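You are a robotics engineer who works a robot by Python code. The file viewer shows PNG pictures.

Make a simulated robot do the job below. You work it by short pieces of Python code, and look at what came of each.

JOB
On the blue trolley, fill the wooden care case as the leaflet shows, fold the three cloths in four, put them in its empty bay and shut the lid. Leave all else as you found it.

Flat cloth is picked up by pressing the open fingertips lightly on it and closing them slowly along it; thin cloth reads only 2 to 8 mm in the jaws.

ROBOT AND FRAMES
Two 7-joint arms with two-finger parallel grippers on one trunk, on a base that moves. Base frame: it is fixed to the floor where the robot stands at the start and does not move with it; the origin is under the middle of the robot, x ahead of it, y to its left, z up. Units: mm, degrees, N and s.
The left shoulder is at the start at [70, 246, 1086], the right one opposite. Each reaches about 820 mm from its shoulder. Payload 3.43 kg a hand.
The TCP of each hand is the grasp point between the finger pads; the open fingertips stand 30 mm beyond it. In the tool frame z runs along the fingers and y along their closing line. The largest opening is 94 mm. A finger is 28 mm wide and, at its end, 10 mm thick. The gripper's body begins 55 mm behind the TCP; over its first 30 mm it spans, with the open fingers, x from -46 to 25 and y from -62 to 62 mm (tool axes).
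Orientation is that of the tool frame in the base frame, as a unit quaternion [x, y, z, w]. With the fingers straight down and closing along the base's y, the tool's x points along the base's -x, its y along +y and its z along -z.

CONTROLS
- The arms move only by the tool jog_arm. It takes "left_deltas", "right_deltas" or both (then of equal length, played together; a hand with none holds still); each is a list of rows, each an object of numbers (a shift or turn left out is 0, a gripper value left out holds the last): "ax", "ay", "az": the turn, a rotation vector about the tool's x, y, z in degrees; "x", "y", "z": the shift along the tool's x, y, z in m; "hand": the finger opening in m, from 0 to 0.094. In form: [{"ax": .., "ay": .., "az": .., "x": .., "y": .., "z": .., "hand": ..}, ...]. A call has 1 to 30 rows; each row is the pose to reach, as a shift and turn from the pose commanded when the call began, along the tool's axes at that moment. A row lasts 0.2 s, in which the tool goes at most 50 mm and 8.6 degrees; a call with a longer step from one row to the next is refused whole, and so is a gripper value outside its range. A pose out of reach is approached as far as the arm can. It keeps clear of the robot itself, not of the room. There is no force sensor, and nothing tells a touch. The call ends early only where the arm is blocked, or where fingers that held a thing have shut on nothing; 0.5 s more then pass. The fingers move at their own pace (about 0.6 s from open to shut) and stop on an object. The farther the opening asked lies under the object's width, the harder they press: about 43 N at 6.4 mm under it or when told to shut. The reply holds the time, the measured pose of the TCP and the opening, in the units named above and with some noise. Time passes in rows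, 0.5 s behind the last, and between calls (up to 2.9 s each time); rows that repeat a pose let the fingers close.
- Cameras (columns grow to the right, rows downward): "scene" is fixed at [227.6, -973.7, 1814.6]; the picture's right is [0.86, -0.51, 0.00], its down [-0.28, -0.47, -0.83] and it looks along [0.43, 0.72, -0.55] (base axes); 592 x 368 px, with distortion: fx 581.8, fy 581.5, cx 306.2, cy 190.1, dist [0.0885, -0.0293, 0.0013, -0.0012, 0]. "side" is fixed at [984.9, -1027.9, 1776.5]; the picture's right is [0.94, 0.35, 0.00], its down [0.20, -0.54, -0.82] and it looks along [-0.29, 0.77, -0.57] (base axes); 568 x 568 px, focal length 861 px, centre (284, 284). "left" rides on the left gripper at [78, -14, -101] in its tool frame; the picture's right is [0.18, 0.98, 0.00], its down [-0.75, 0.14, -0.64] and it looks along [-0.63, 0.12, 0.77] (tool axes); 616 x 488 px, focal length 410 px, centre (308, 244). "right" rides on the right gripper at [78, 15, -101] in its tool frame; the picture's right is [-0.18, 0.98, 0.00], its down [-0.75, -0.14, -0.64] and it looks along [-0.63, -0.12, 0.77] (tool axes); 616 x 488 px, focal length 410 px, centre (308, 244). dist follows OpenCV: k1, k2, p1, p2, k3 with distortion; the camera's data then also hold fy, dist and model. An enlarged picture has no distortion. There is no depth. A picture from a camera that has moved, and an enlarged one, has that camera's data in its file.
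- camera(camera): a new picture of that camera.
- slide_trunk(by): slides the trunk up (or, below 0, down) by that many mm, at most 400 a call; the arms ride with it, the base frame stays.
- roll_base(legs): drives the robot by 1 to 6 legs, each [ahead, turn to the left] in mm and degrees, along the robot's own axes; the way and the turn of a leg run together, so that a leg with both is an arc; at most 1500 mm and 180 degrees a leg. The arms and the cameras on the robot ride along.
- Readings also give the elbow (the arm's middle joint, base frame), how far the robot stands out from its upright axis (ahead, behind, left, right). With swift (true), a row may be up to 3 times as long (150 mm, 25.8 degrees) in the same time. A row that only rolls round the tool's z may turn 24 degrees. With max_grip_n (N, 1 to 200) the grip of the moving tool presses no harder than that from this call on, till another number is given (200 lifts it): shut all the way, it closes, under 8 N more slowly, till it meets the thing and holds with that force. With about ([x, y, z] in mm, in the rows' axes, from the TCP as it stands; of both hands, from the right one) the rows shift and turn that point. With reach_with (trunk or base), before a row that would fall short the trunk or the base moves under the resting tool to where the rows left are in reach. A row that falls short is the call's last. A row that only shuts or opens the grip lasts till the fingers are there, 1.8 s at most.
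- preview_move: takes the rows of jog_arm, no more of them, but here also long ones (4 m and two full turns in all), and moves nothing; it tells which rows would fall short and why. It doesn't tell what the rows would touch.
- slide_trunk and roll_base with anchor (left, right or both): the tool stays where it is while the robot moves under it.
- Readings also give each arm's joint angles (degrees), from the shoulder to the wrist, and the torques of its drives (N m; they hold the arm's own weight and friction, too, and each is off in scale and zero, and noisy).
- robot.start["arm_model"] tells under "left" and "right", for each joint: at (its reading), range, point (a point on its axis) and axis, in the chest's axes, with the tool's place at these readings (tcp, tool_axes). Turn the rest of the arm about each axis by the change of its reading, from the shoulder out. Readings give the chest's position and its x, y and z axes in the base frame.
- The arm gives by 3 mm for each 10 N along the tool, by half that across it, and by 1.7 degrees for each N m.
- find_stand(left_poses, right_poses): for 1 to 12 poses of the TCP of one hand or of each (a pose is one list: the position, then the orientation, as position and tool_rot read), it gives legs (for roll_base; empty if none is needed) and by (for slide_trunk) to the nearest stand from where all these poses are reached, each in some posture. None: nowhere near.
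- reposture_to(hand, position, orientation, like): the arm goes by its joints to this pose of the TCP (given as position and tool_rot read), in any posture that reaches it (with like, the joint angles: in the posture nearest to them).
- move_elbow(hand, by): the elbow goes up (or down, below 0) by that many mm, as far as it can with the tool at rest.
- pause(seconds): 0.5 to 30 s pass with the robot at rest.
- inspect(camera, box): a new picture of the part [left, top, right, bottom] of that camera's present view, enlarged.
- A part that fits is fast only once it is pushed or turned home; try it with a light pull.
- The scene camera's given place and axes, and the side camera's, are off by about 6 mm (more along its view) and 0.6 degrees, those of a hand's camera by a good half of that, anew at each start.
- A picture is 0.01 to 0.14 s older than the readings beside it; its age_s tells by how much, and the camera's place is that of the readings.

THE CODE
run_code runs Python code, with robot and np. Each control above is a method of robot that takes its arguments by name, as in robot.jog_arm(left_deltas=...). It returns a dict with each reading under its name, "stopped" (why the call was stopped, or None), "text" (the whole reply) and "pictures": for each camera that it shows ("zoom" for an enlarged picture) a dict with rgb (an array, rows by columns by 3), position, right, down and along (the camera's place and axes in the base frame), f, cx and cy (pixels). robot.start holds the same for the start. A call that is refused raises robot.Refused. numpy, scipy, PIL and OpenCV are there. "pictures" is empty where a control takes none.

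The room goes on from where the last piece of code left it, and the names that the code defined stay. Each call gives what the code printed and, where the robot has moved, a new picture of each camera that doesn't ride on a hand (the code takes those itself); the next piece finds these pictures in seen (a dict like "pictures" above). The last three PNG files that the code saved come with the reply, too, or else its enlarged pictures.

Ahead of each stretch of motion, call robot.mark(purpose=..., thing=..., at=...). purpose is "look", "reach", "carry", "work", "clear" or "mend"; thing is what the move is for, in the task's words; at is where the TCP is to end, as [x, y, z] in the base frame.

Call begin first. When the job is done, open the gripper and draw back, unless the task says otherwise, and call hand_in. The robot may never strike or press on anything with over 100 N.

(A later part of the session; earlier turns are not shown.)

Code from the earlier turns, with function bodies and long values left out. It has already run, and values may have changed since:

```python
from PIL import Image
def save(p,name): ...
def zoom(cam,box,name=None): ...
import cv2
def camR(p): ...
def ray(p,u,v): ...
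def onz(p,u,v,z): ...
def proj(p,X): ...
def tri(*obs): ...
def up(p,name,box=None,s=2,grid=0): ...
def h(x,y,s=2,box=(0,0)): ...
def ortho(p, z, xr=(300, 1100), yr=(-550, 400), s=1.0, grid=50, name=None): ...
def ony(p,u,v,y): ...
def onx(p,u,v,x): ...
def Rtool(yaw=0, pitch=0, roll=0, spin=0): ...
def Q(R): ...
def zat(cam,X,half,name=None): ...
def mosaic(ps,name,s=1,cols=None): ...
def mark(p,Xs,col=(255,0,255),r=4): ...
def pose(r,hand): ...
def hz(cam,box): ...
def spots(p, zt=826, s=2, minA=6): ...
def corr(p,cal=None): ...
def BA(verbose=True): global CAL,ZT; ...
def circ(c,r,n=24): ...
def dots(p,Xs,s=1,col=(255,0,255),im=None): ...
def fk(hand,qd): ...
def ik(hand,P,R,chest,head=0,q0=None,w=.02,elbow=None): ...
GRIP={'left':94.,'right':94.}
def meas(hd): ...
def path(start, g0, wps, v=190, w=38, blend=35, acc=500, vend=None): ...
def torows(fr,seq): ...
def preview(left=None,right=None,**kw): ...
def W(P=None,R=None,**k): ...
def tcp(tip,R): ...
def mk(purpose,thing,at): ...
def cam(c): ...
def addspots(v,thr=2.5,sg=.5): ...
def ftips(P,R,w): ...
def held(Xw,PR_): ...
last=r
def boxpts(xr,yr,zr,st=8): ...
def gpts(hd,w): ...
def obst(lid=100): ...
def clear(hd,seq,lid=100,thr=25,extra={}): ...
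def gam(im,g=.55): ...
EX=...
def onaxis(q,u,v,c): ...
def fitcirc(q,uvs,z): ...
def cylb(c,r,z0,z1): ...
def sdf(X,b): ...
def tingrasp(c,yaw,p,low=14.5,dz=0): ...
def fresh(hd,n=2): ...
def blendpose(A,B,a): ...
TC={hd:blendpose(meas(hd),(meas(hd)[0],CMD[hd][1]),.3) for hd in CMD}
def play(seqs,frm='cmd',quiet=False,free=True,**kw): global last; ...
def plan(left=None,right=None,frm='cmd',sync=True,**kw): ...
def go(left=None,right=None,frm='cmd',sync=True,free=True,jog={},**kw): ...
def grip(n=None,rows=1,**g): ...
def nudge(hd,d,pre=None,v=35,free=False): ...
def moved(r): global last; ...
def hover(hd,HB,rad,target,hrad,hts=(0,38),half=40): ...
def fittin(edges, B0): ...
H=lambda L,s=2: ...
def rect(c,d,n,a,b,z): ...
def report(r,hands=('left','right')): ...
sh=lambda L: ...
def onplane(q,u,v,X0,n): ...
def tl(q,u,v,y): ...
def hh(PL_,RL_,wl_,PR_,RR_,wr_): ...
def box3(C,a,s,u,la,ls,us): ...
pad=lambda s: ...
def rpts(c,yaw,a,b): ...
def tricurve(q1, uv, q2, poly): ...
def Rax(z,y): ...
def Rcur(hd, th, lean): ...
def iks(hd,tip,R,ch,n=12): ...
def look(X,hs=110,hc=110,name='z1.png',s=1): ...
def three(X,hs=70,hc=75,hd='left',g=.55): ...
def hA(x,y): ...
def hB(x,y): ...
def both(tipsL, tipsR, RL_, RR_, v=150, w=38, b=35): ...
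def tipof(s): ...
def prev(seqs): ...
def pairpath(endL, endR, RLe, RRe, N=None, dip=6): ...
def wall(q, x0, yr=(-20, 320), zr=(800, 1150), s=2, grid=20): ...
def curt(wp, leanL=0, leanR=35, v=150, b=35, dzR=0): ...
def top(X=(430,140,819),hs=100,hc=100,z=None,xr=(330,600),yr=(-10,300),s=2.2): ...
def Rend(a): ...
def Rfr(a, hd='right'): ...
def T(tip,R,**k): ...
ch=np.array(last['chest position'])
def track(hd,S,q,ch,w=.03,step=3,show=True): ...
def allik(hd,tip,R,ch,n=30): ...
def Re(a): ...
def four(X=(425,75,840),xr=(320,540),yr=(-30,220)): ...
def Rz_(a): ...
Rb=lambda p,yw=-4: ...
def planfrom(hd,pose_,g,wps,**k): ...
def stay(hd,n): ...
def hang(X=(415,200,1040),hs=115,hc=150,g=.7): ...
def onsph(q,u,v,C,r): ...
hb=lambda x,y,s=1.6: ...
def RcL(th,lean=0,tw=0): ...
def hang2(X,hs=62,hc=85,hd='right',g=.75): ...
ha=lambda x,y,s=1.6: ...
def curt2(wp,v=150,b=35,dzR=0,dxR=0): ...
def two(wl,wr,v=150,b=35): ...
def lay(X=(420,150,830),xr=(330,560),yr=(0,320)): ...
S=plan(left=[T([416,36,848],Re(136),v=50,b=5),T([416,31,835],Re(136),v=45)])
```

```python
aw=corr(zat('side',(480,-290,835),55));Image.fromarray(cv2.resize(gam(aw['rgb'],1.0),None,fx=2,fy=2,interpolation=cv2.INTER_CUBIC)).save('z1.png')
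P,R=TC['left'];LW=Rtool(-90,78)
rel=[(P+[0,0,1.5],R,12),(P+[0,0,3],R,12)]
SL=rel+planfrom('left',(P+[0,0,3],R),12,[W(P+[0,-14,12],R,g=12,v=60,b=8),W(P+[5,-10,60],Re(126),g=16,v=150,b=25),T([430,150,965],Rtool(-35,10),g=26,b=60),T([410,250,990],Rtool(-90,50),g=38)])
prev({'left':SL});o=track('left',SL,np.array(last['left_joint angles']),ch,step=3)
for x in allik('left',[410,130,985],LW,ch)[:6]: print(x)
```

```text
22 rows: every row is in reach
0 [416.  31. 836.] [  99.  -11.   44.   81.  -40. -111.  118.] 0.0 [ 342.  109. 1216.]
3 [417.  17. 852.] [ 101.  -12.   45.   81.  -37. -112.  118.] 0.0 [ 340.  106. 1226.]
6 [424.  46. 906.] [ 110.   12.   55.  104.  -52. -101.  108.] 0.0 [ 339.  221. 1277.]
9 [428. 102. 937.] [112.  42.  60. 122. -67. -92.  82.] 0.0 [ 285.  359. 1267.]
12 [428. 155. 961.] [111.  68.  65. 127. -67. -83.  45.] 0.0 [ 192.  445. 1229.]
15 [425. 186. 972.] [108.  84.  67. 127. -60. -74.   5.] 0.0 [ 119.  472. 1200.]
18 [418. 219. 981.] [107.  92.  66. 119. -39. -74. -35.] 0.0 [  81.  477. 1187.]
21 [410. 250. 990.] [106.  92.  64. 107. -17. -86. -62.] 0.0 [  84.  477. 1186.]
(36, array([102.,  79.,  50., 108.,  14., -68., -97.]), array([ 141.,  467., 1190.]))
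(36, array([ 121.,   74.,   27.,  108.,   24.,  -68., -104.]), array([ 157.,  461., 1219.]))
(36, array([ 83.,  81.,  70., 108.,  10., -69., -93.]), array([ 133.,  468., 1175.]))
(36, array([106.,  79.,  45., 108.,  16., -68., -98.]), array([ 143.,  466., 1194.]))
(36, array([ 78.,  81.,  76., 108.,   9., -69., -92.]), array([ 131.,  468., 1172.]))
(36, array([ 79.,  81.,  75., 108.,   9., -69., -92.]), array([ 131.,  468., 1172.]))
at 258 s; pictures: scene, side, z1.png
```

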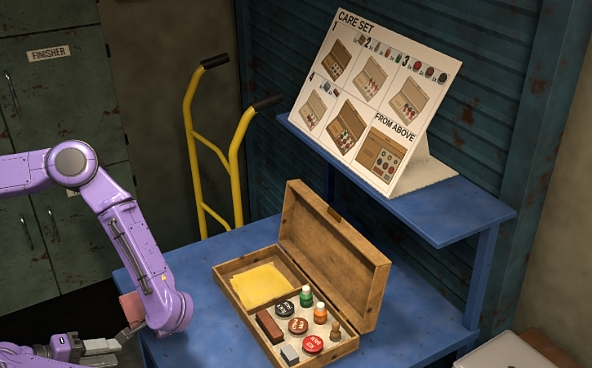

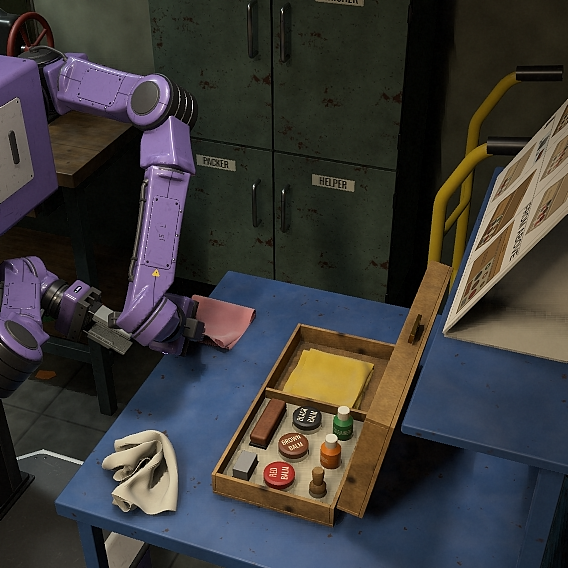

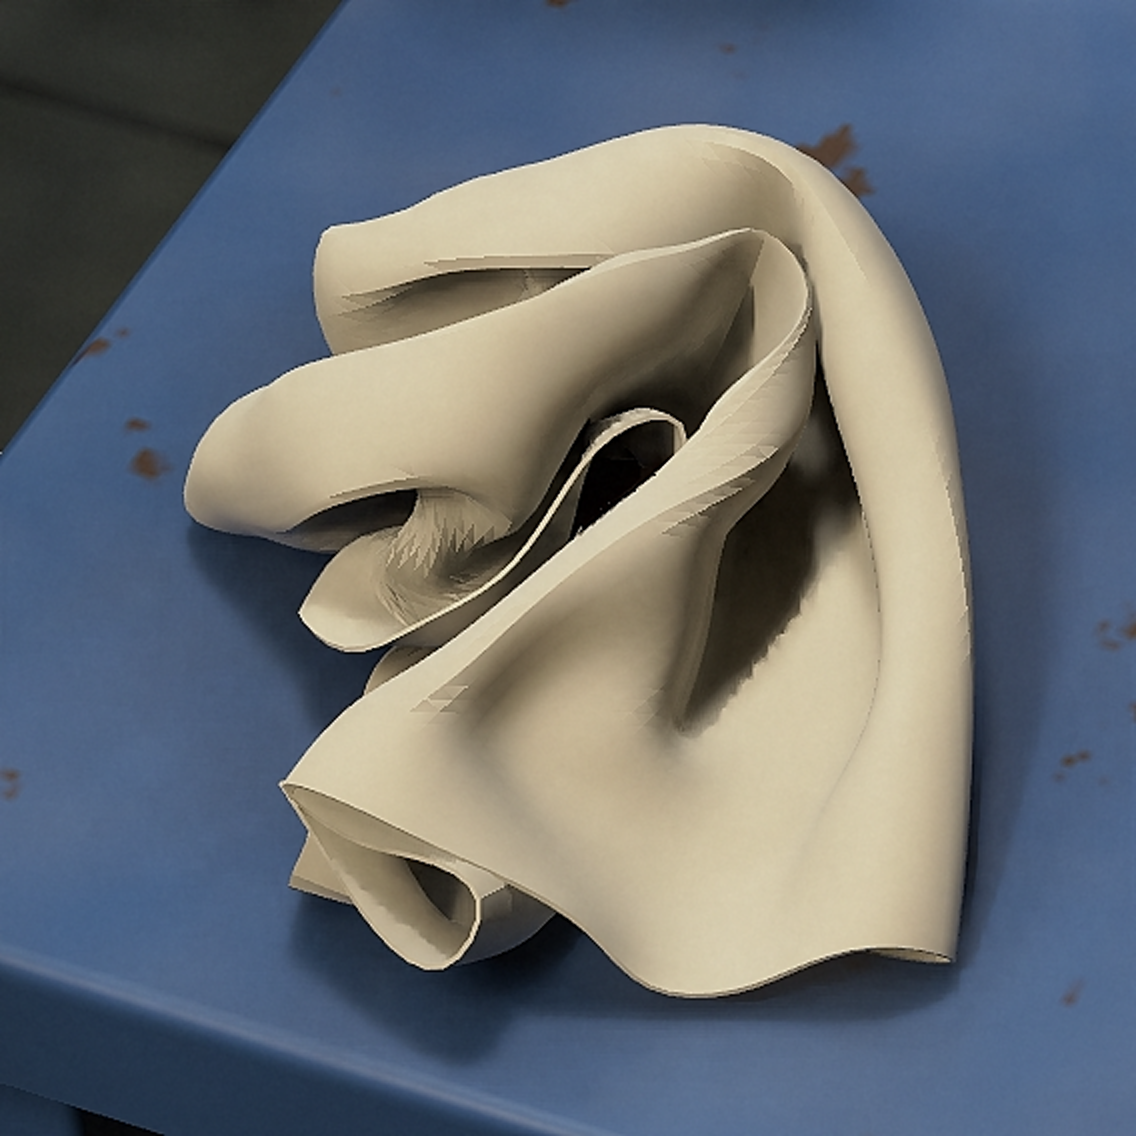

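```python
SR0=plan(right=[T([340,78,828],Rfr(22),g=32)])['right']
SR=stay('right',len(SL)-len(SR0)-3)+SR0+[SR0[-1]]*3
S={'left':SL,'right':SR};prev(S);clear('left',SL,extra=EX);clear('right',SR,extra=EX);print(min(hh(*l,*r_) for l,r_ in zip(SL,SR)))
mk('clear','pink cloth',SL[-1][0])
r=play(S)
a,b,c,d=four()
```

```text
22 rows: every row is in reach
left 22 rows; near: {('fing', 'table'): (5.6, 0)}
right 22 rows; near: {}
44.2
left at [ 410.   274.2 1008.6] err [ 0.   1.2 -0.7] rot err [-0.3  0.1 -0. ] w 37.1 elbow [84.0, 476.0, 1185.0] q [107.1, 92.3, 63.2, 106.4, -17.1, -86.6, -62.3]
right at [312.3  78.5 839.5] err [0.1 0.5 0.3] rot err [0.1 0.1 0.2] w 30.7 elbow [280.0, -201.0, 1032.0] q [56.8, -16.7, 57.4, 90.5, -125.1, -142.3, 86.5]
t 262.9 chest [-6.8, -59.7, 1193.2] stopped None
   NOTE ["left joints allow a turn about the tool's z of: [110.0, -230.0]", "right joints allow a turn about the tool's z of: [110.0, -20.0]"]
at 263 s; pictures: scene, side, z1.png, z2.png, z3.png
```

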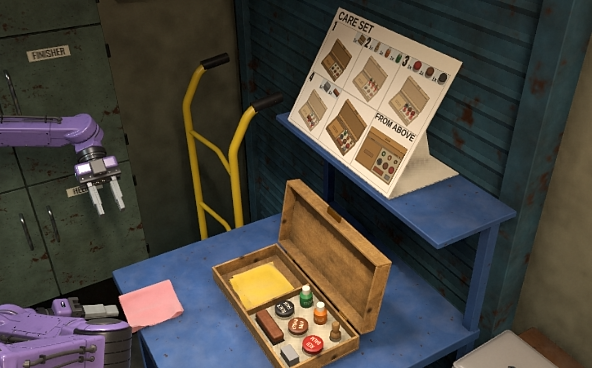

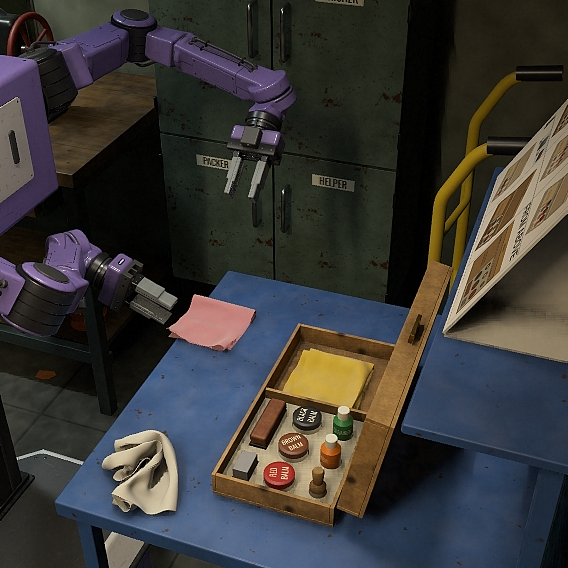

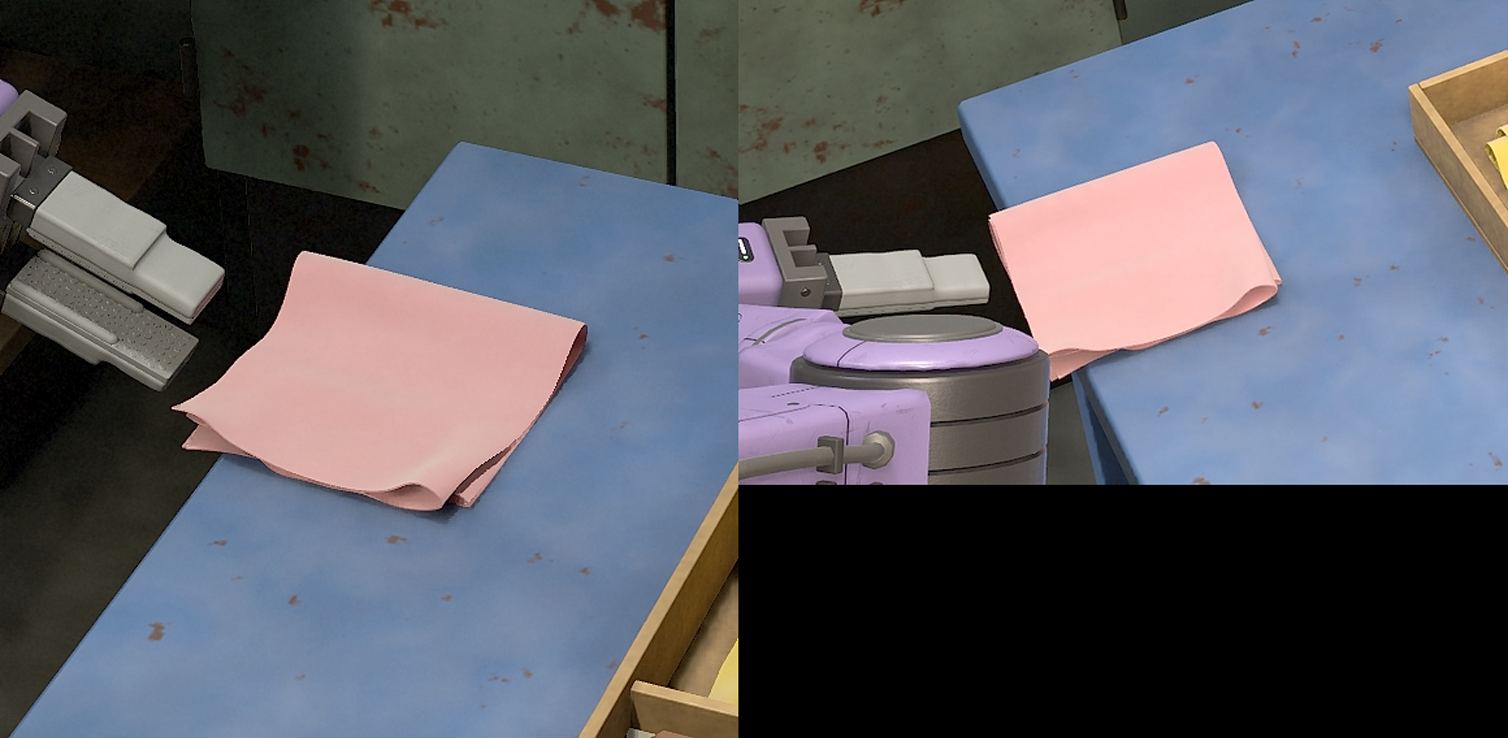

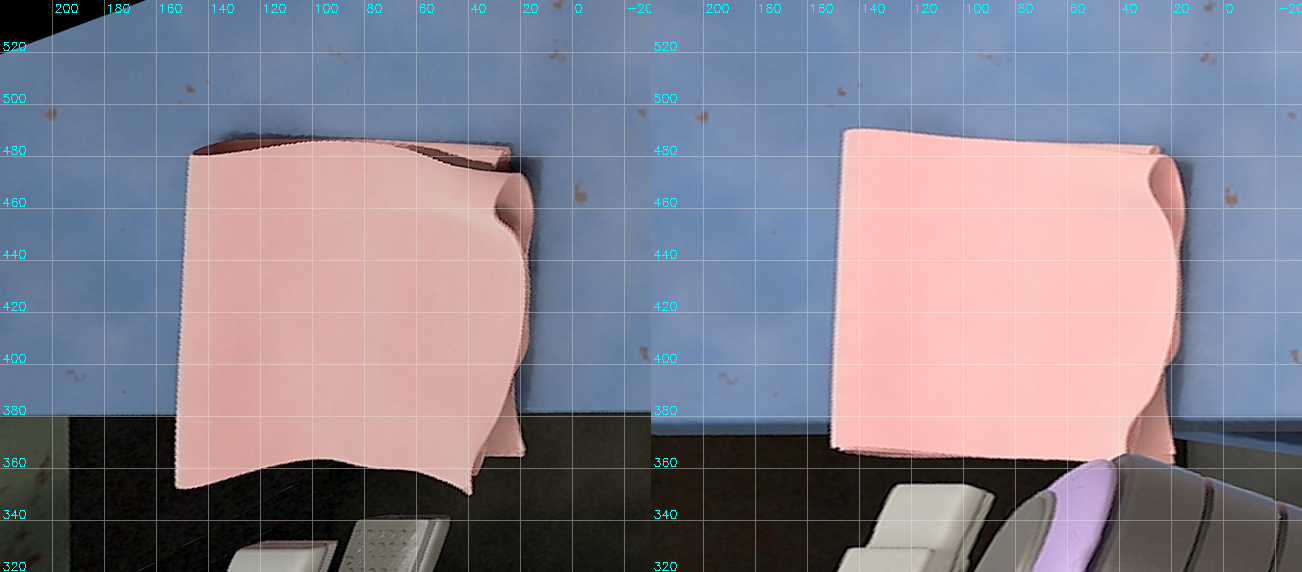

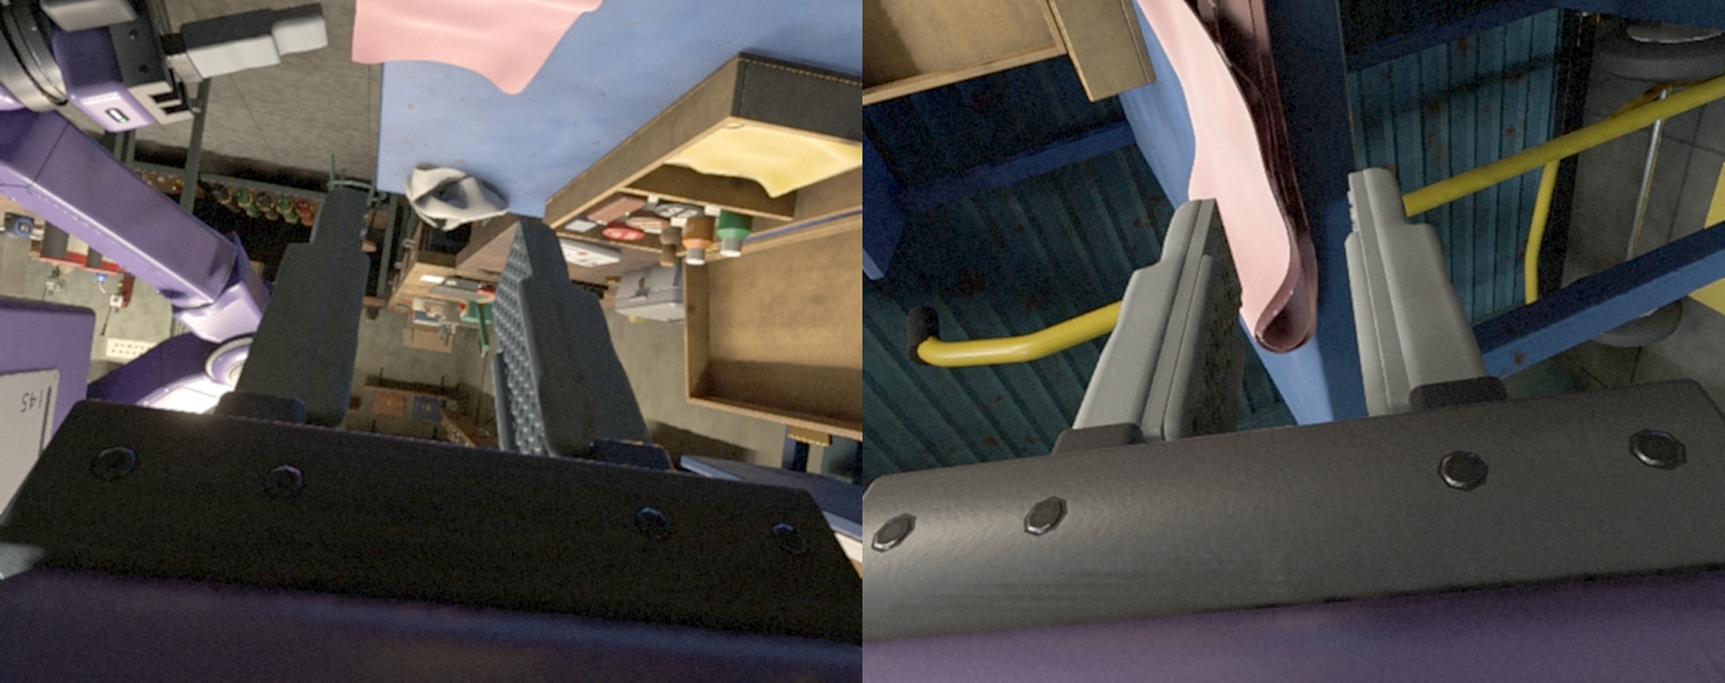

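```python
mk('reach','pink cloth',tcp([379.5,76,829],Rfr(22)))
S=plan(right=[T([377.5,76,823],Rfr(22),g=30,v=70)])['right'];P,R,_=S[-1]
r=play({'right':S+[(P+[0.5,0,2.5],R,20),(P+[1.5,0,5.5],R,8),(P+[2,0,6],R,0),(P+[2,0,6],R,0)]},free=False)
a,b=look((378,75,826),40,45,s=1.3)
c=hz('right',[260,40,370,210]);Image.fromarray(cv2.resize(gam(c['rgb'],.42),None,fx=1.6,fy=1.6)).save('z2.png')
```

```text
right at [351.6  75.7 840.5] err [-0.1 -0.3  0.3] rot err [0.1 0.1 0.2] w 3.1 elbow [297.0, -202.0, 1058.0] q [63.5, -16.5, 56.3, 89.0, -125.9, -132.6, 82.4]
t 265.2 chest [-6.8, -59.7, 1193.2] stopped None
   NOTE ["right joints allow a turn about the tool's z of: [110.0, -40.0]"]
at 265 s; pictures: scene, side, z1.png, z2.png
```

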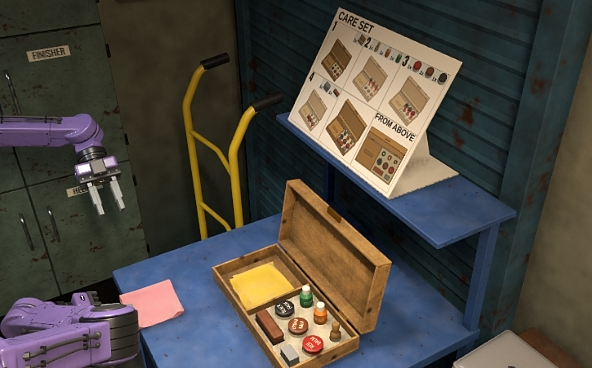

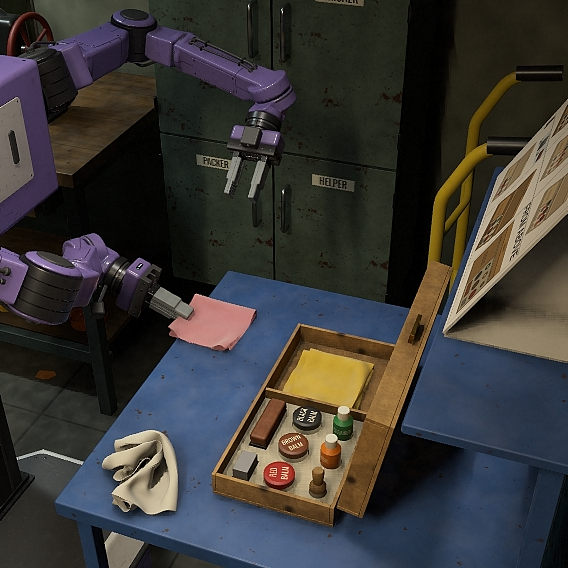

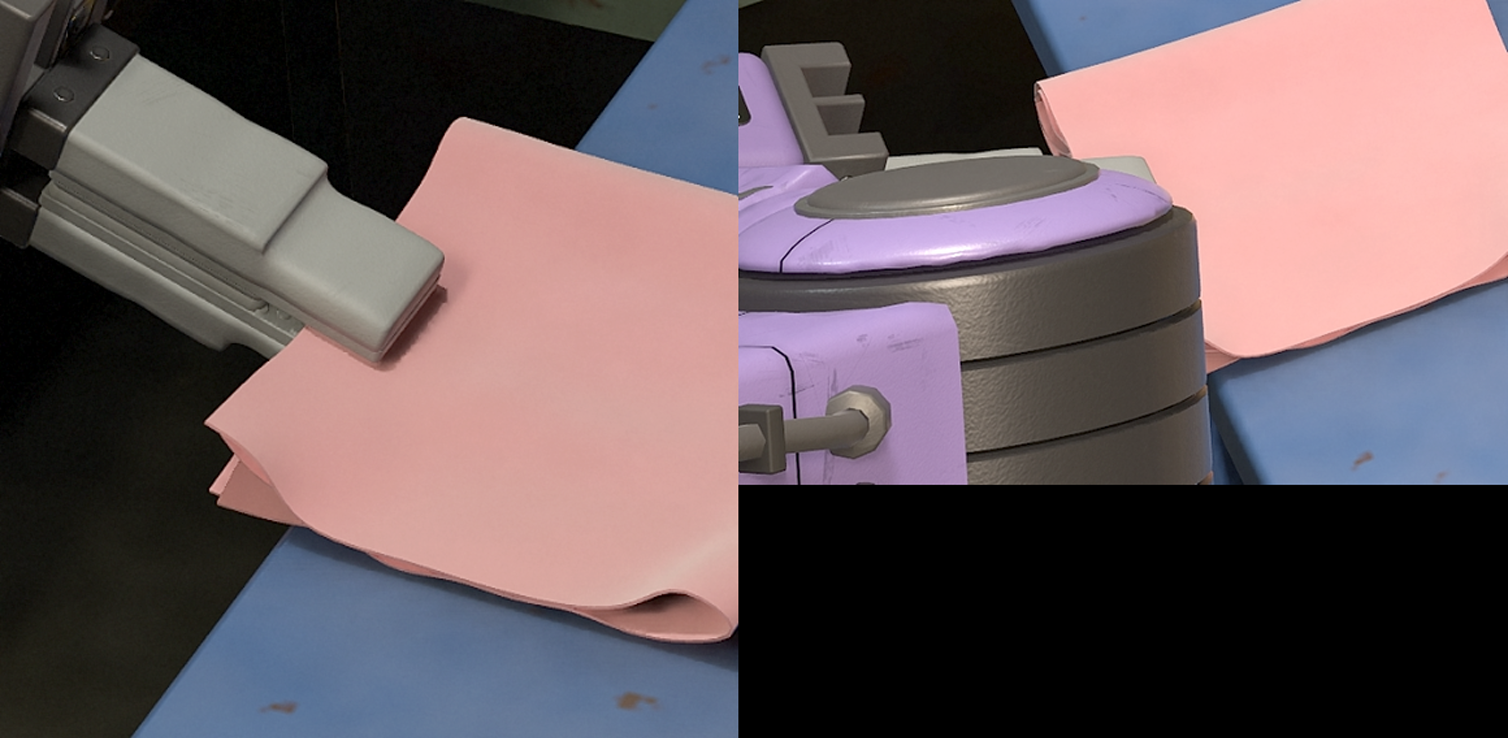

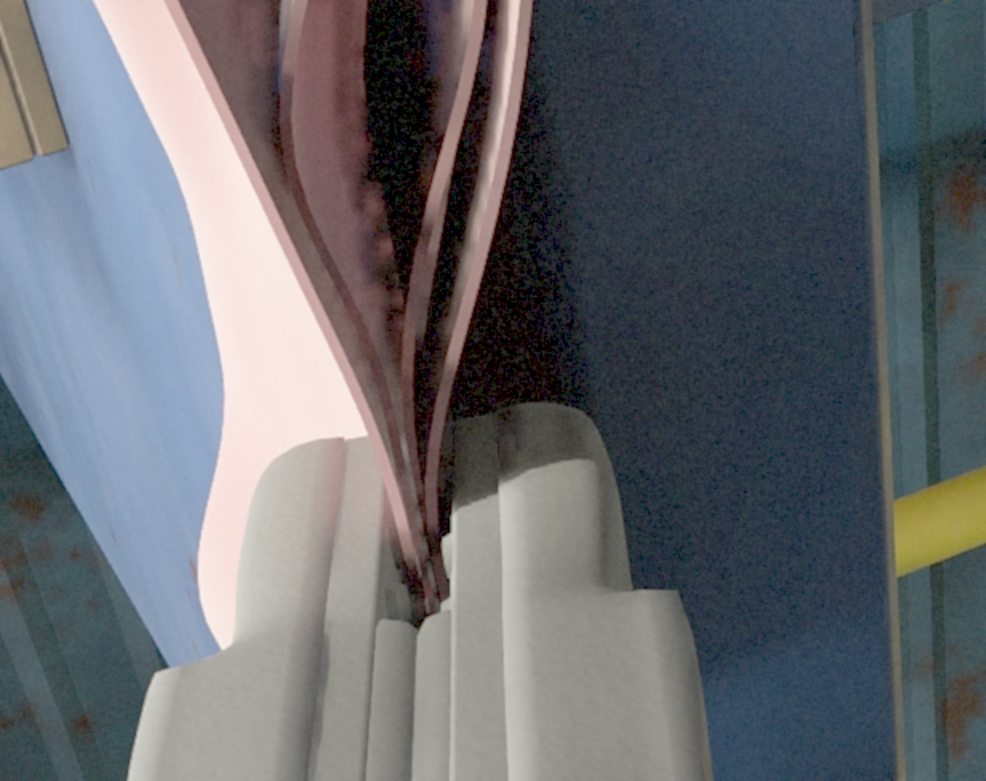

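```python
S=plan(right=[T([392,75,870],Rfr(22),v=110,b=20),T([440,60,950],Rfr(25),v=140),T([540,25,985],Rfr(29),v=150),T([700,-6,968],Rfr(36),v=130)],acc=300)
prev(S);clear('right',S['right'],extra=EX);print(min(hh(*TC['left'],38,*s) for s in S['right']))
mk('carry','pink cloth',S['right'][-1][0])
r=play(S)
a,b,c=three((705,0,900),80,80,'right')
```

```text
18 rows: every row is in reach
right 18 rows; near: {('fing', 'table'): (6.4, 0)}
130.7
right at [675.6  -5.7 985.3] err [-0.1  0.3 -0.3] rot err [-0.  -0.4  0. ] w 3.1 elbow [351.0, -285.0, 1173.0] q [87.2, 1.2, 76.4, 65.5, -123.5, -71.8, 16.1]
t 269.2 chest [-6.8, -59.9, 1194.0] stopped None
   NOTE ["right joints allow a turn about the tool's z of: [180.0, -200.0]"]
at 270 s; pictures: scene, side, z1.png, z2.png
```

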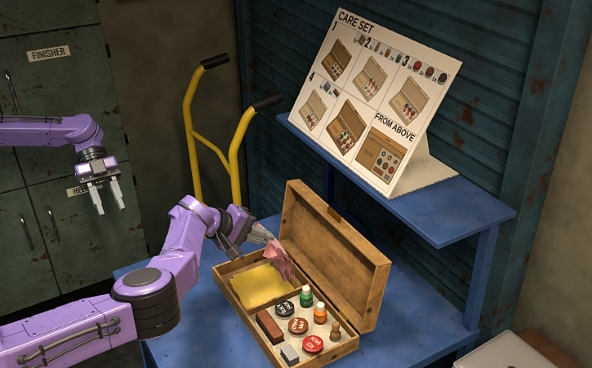

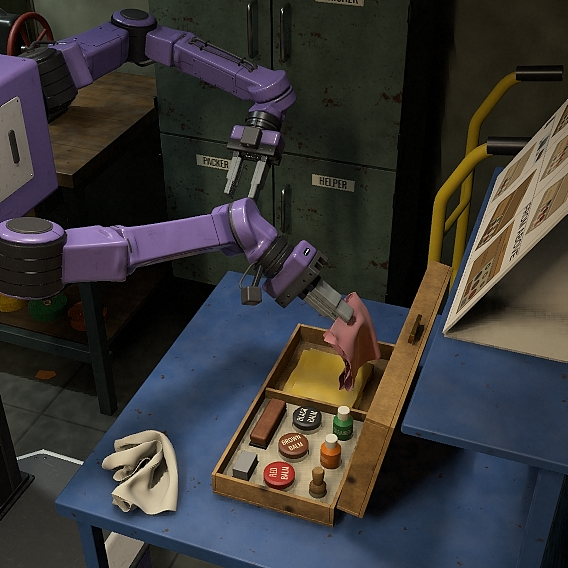

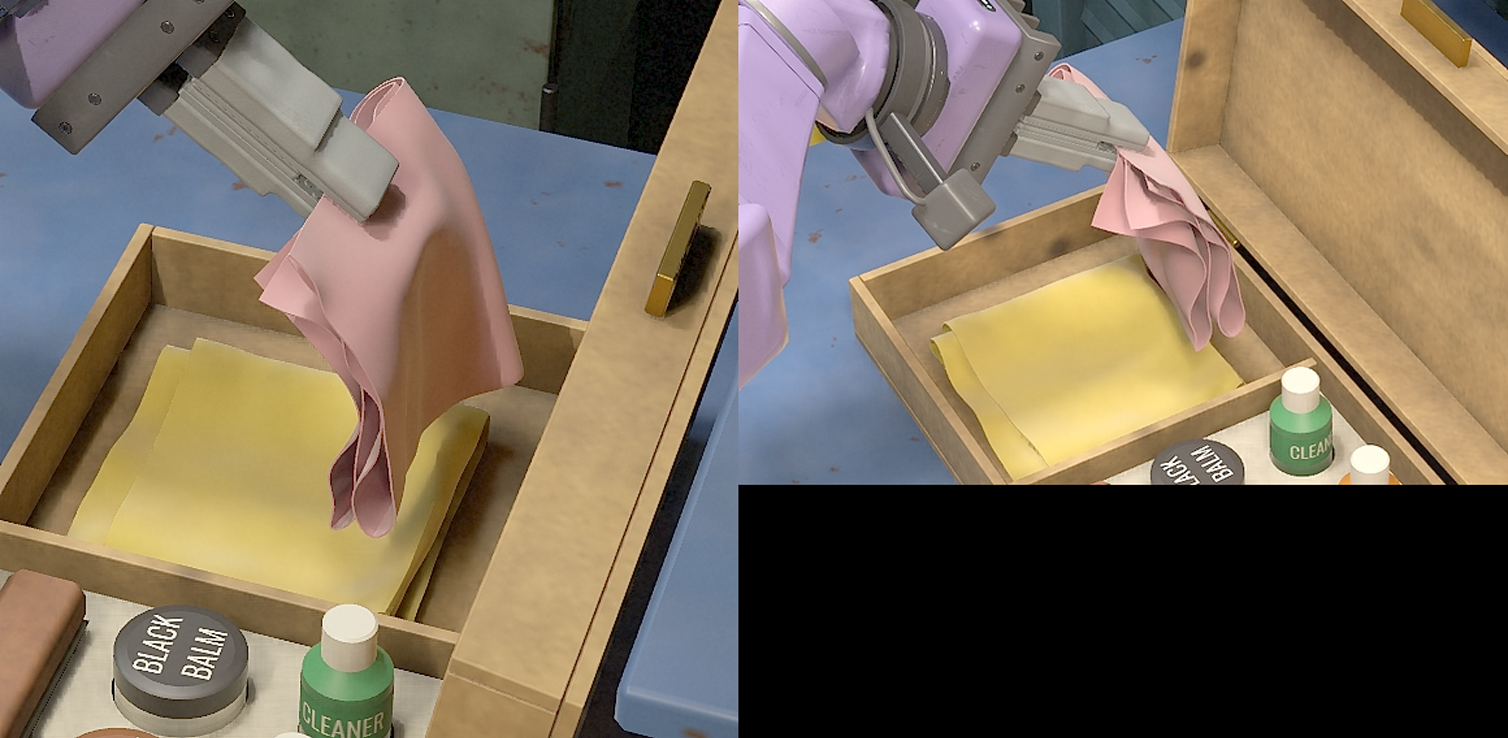

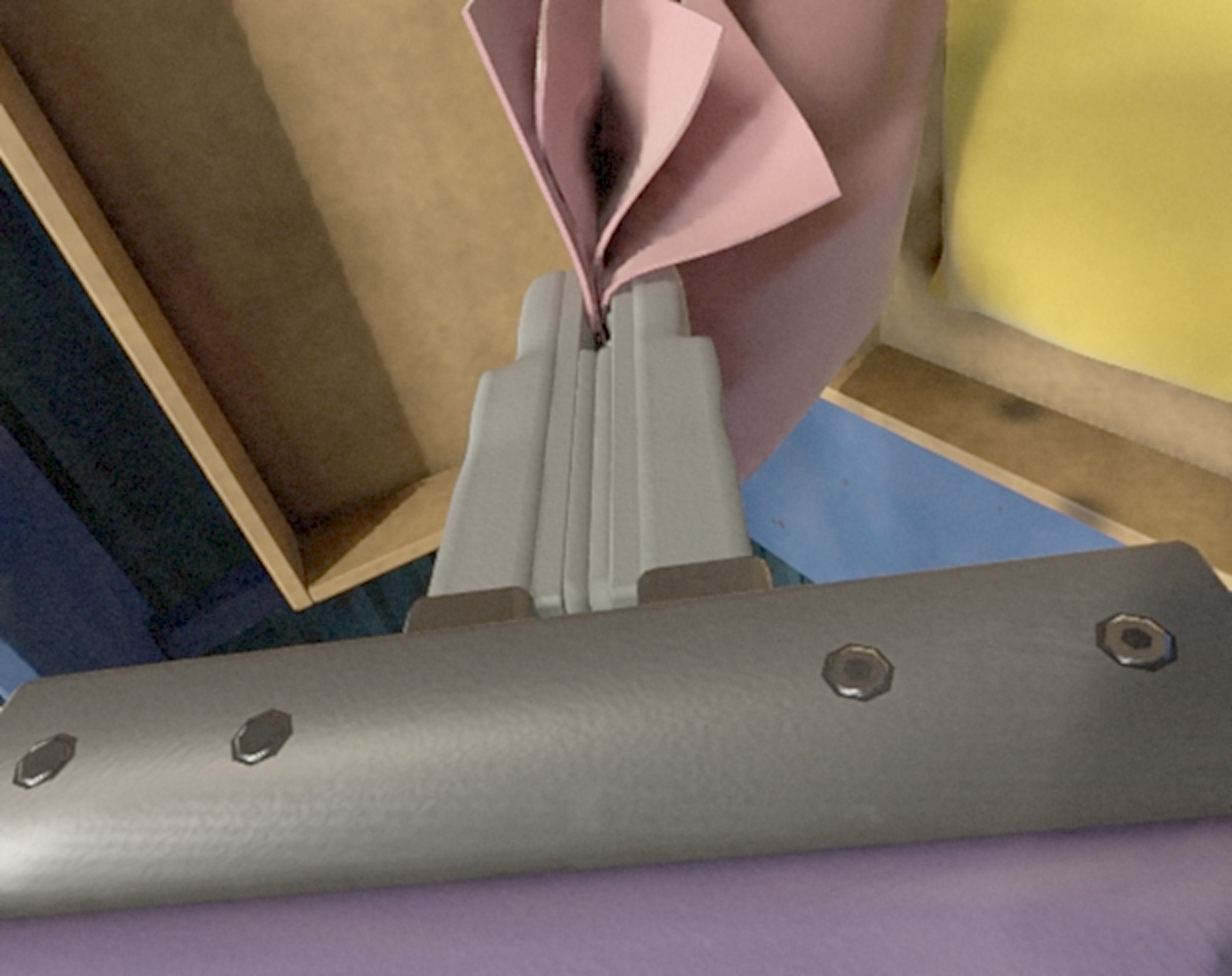

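```python
for nm,pa,pb in (('loop1',(340,530),(1199,351)),('loop2',(378,537),(1232,337)),('corner',(254,279),(1092,226))):
    print(nm,tri((a,*hA(*pa)),(b,*hB(*pb))))
for y in (50,60,70): print(y,ony(a,*hA(522,378),y))
print('yellow',[onz(a,*hA(*p),830).round() for p in[(489,412),(197,339),(163,346),(68,533),(420,615)]])
```

```text
loop1 (array([710.2, -55.4, 865.9]), [0.3, 0.3])
loop2 (array([725.4, -61.9, 873.1]), [0.3, 0.3])
corner (array([668.6, -28.7, 943.9]), [0.1, 0.1])
50 [745.4  50.  861.1]
60 [743.2  60.  852.6]
70 [741.   70.  844.1]
yellow [array([731.,  64., 830.]), array([617.,  66., 830.]), array([606.,  57., 830.]), array([610., -52., 830.]), array([738., -48., 830.])]
at 270 s; pictures: none, as the robot has not moved
```

```python
S=plan(right=[T([709,-6,946],Rb(40,10),v=60,b=8),T([701,-6,924],Rb(44,10),v=70,b=12),T([673,-6,892],Rb(50,5),v=80,b=15),T([647,-7,866],Rb(57,1),v=70)],acc=300)
prev(S);clear('right',S['right'],extra=EX)
mk('carry','pink cloth',S['right'][-1][0])
r=play(S)
a,b,c=three((680,0,850),70,75,'right')
```

```text
10 rows: every row is in reach
right 10 rows; near: {}
right at [630.6  -7.1 891.3] err [-0.1  0.2  0.1] rot err [-0.   0.1  0. ] w 3.1 elbow [347.0, -277.0, 1142.0] q [81.0, -0.3, 77.0, 60.0, -104.2, -71.7, 2.9]
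t 272.2 chest [-6.9, -59.6, 1193.6] stopped None
   NOTE ["right joints allow a turn about the tool's z of: [190.0, -170.0]"]
at 272 s; pictures: scene, side, z1.png, z2.png
```

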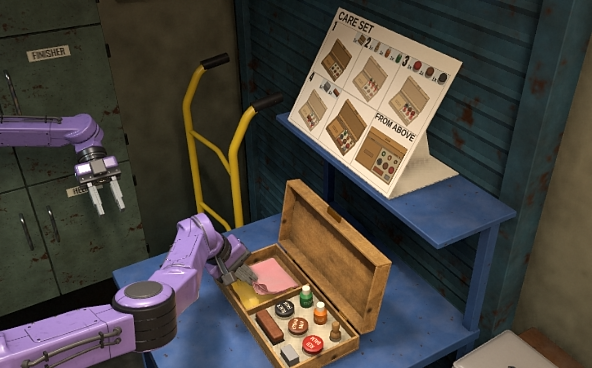

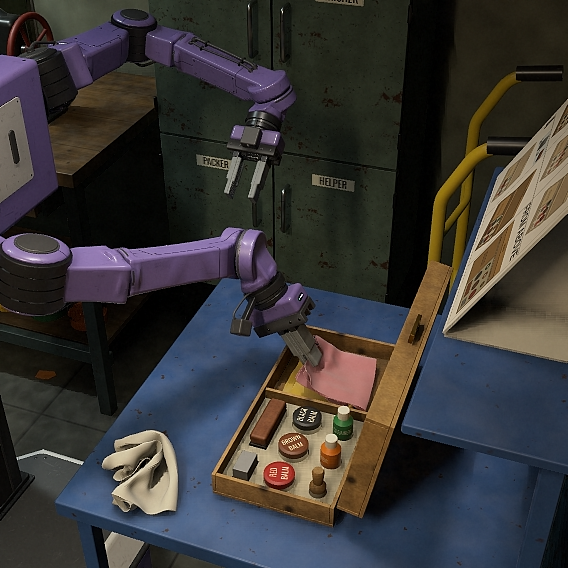

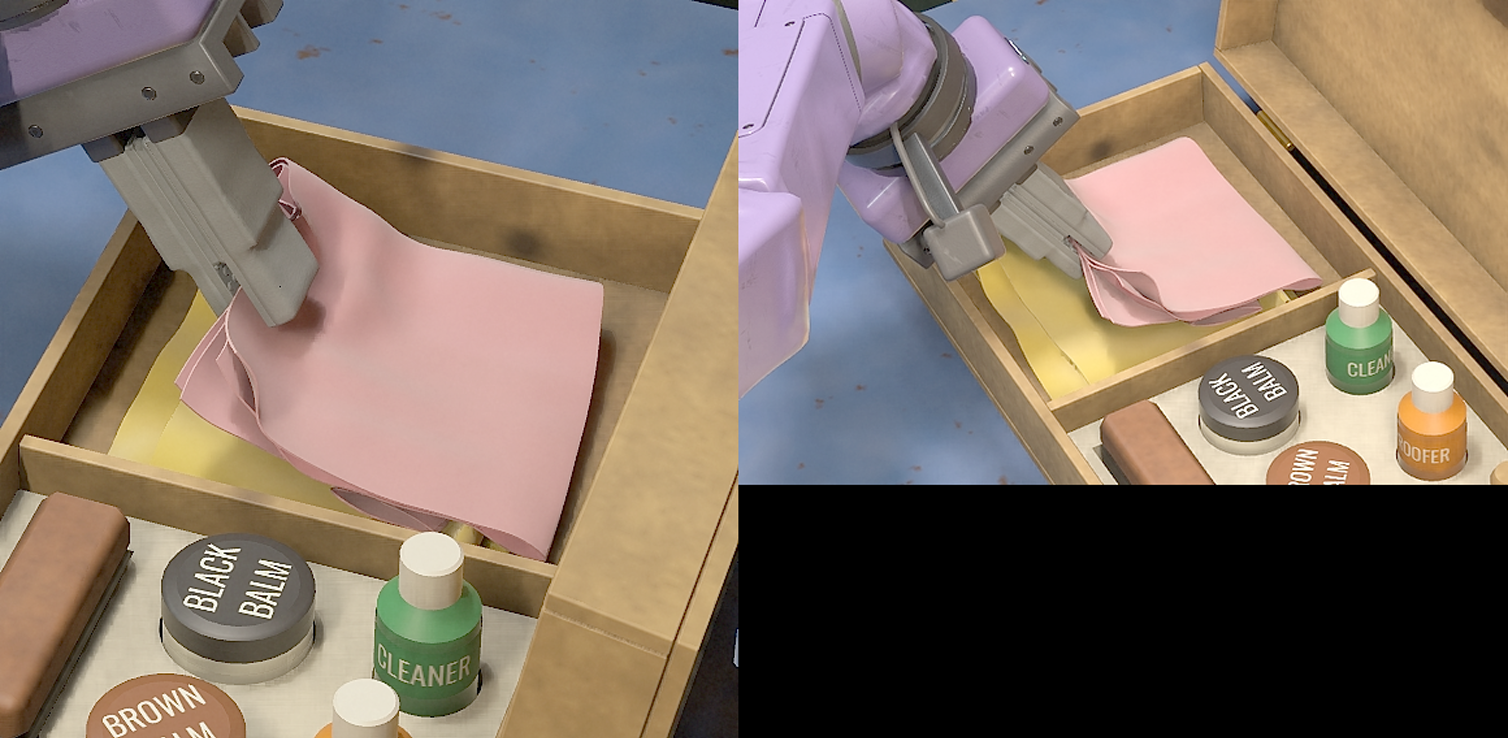

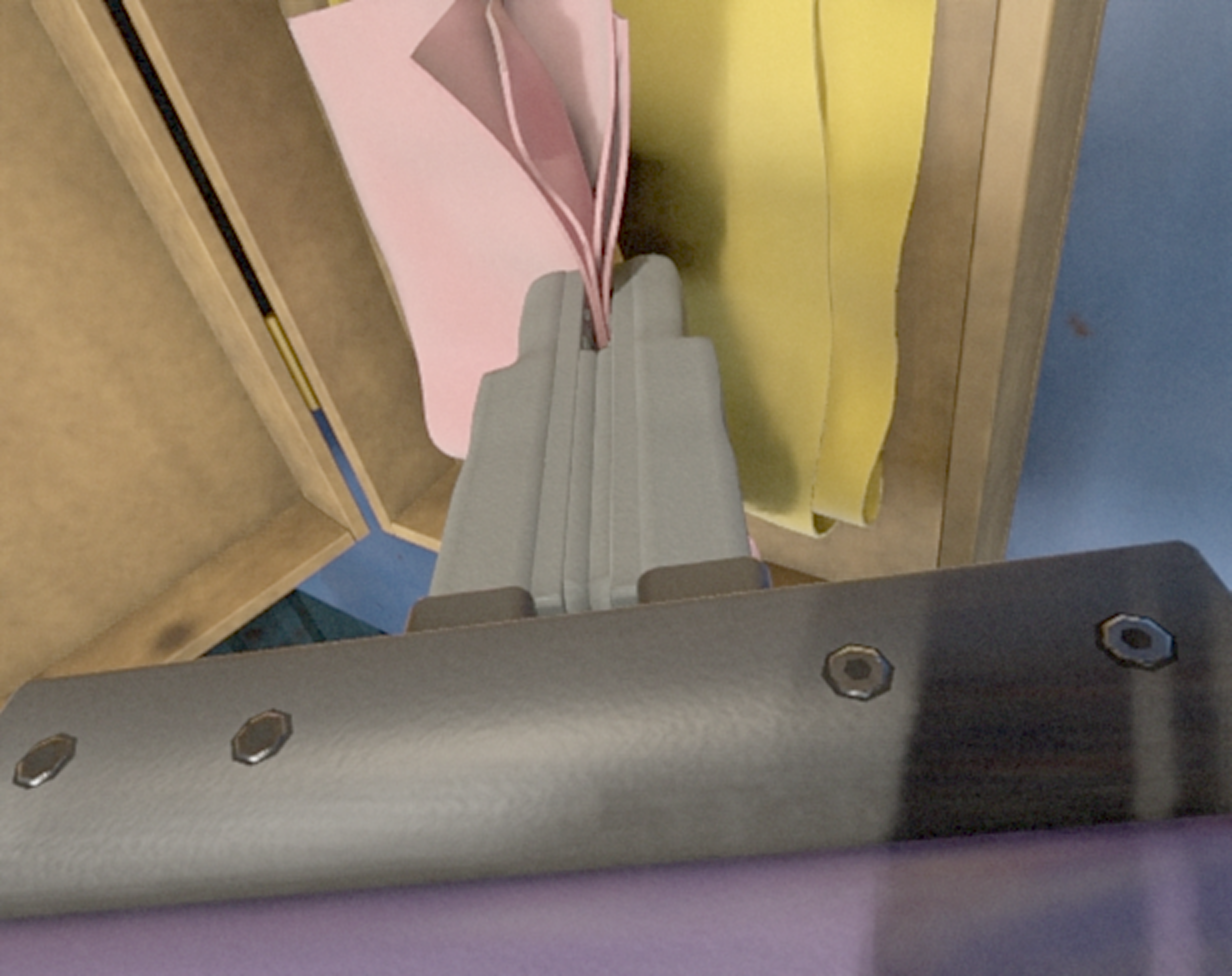

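```python
a=corr(zat('side',(705,-50,838),32));b=corr(zat('scene',(705,-50,838),34))
mosaic([gam(a['rgb'],.8),gam(b['rgb'],1.2)],'z1.png',1.6)
```

```text
at 272 s; pictures: z1.png
```

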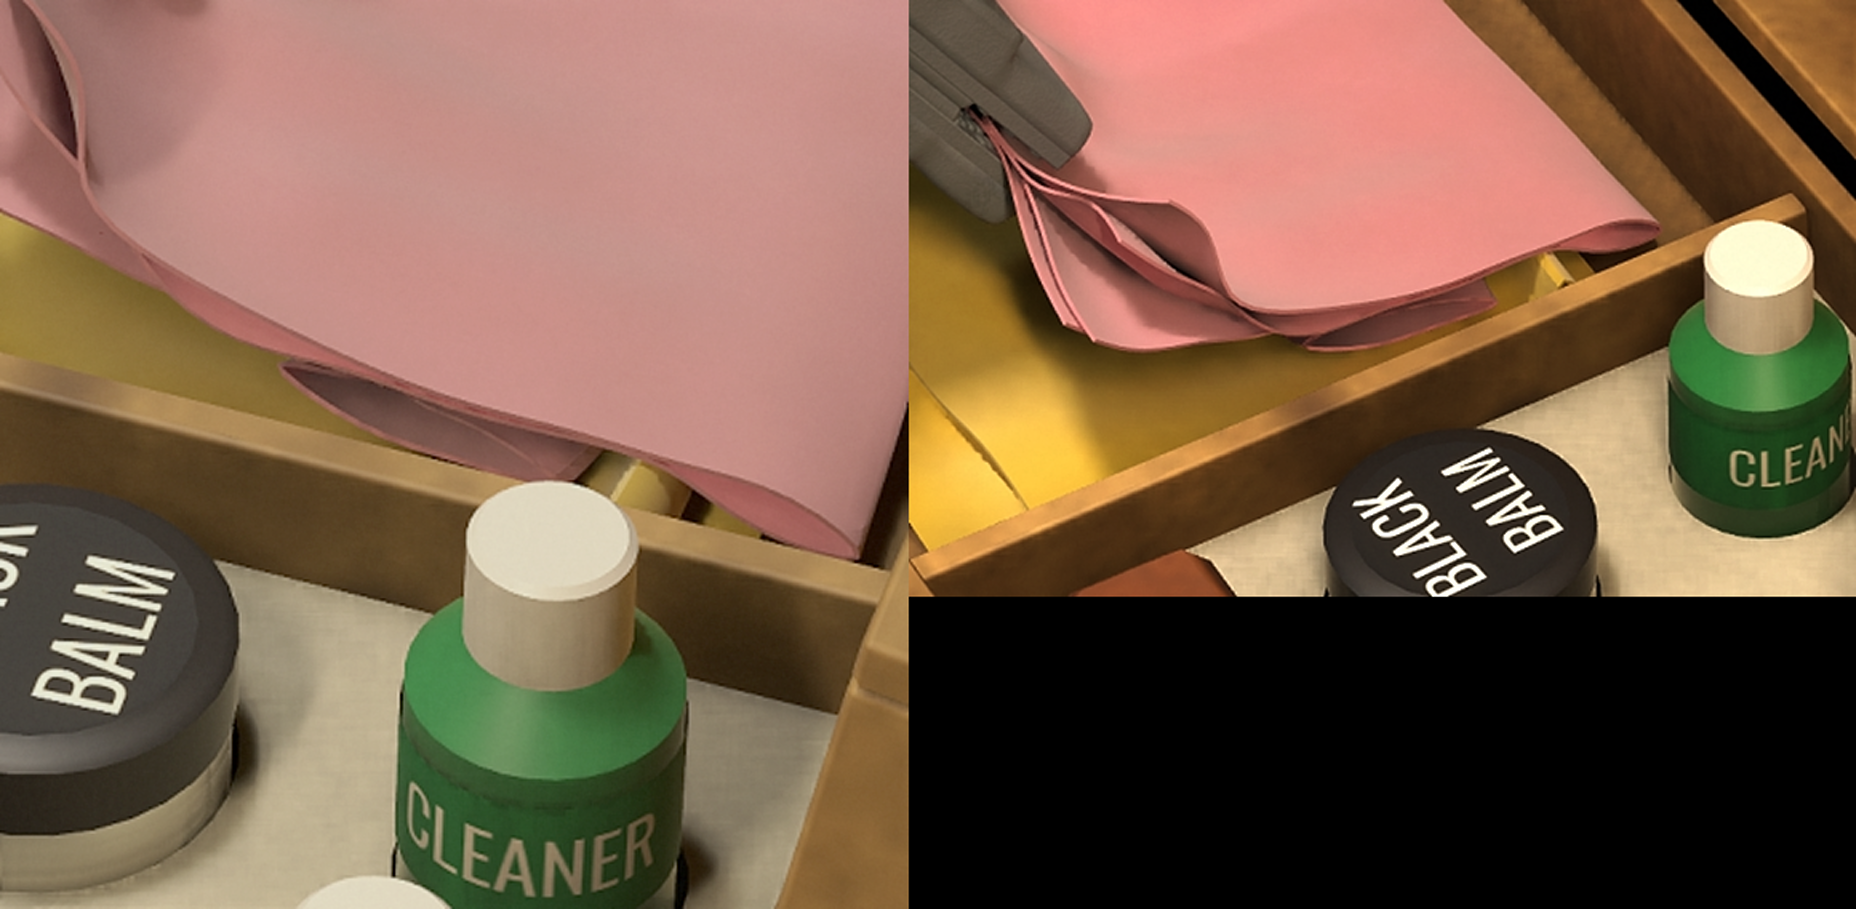

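```python
S=plan(right=[T([675,-6,925],Rb(48,6),v=120,b=25),T([712,-6,970],Rb(42,12),v=100,b=0)],acc=300)
prev(S);mk('mend','pink cloth',S['right'][-1][0])
r=play(S)
a,b,c=three((720,0,900),70,70,'right')
```

```text
8 rows: every row is in reach
right at [690.4 -10.7 991. ] err [ 0.2 -0.1  0.9] rot err [ 0.1  0.3 -0.2] w 3.1 elbow [352.0, -303.0, 1180.0] q [88.0, 4.7, 79.0, 63.0, -114.2, -59.3, -8.3]
t 274.6 chest [-6.9, -59.7, 1195.7] stopped None
   NOTE ["right joints allow a turn about the tool's z of: [210.0, -170.0]"]
at 275 s; pictures: scene, side, z1.png, z2.png
```

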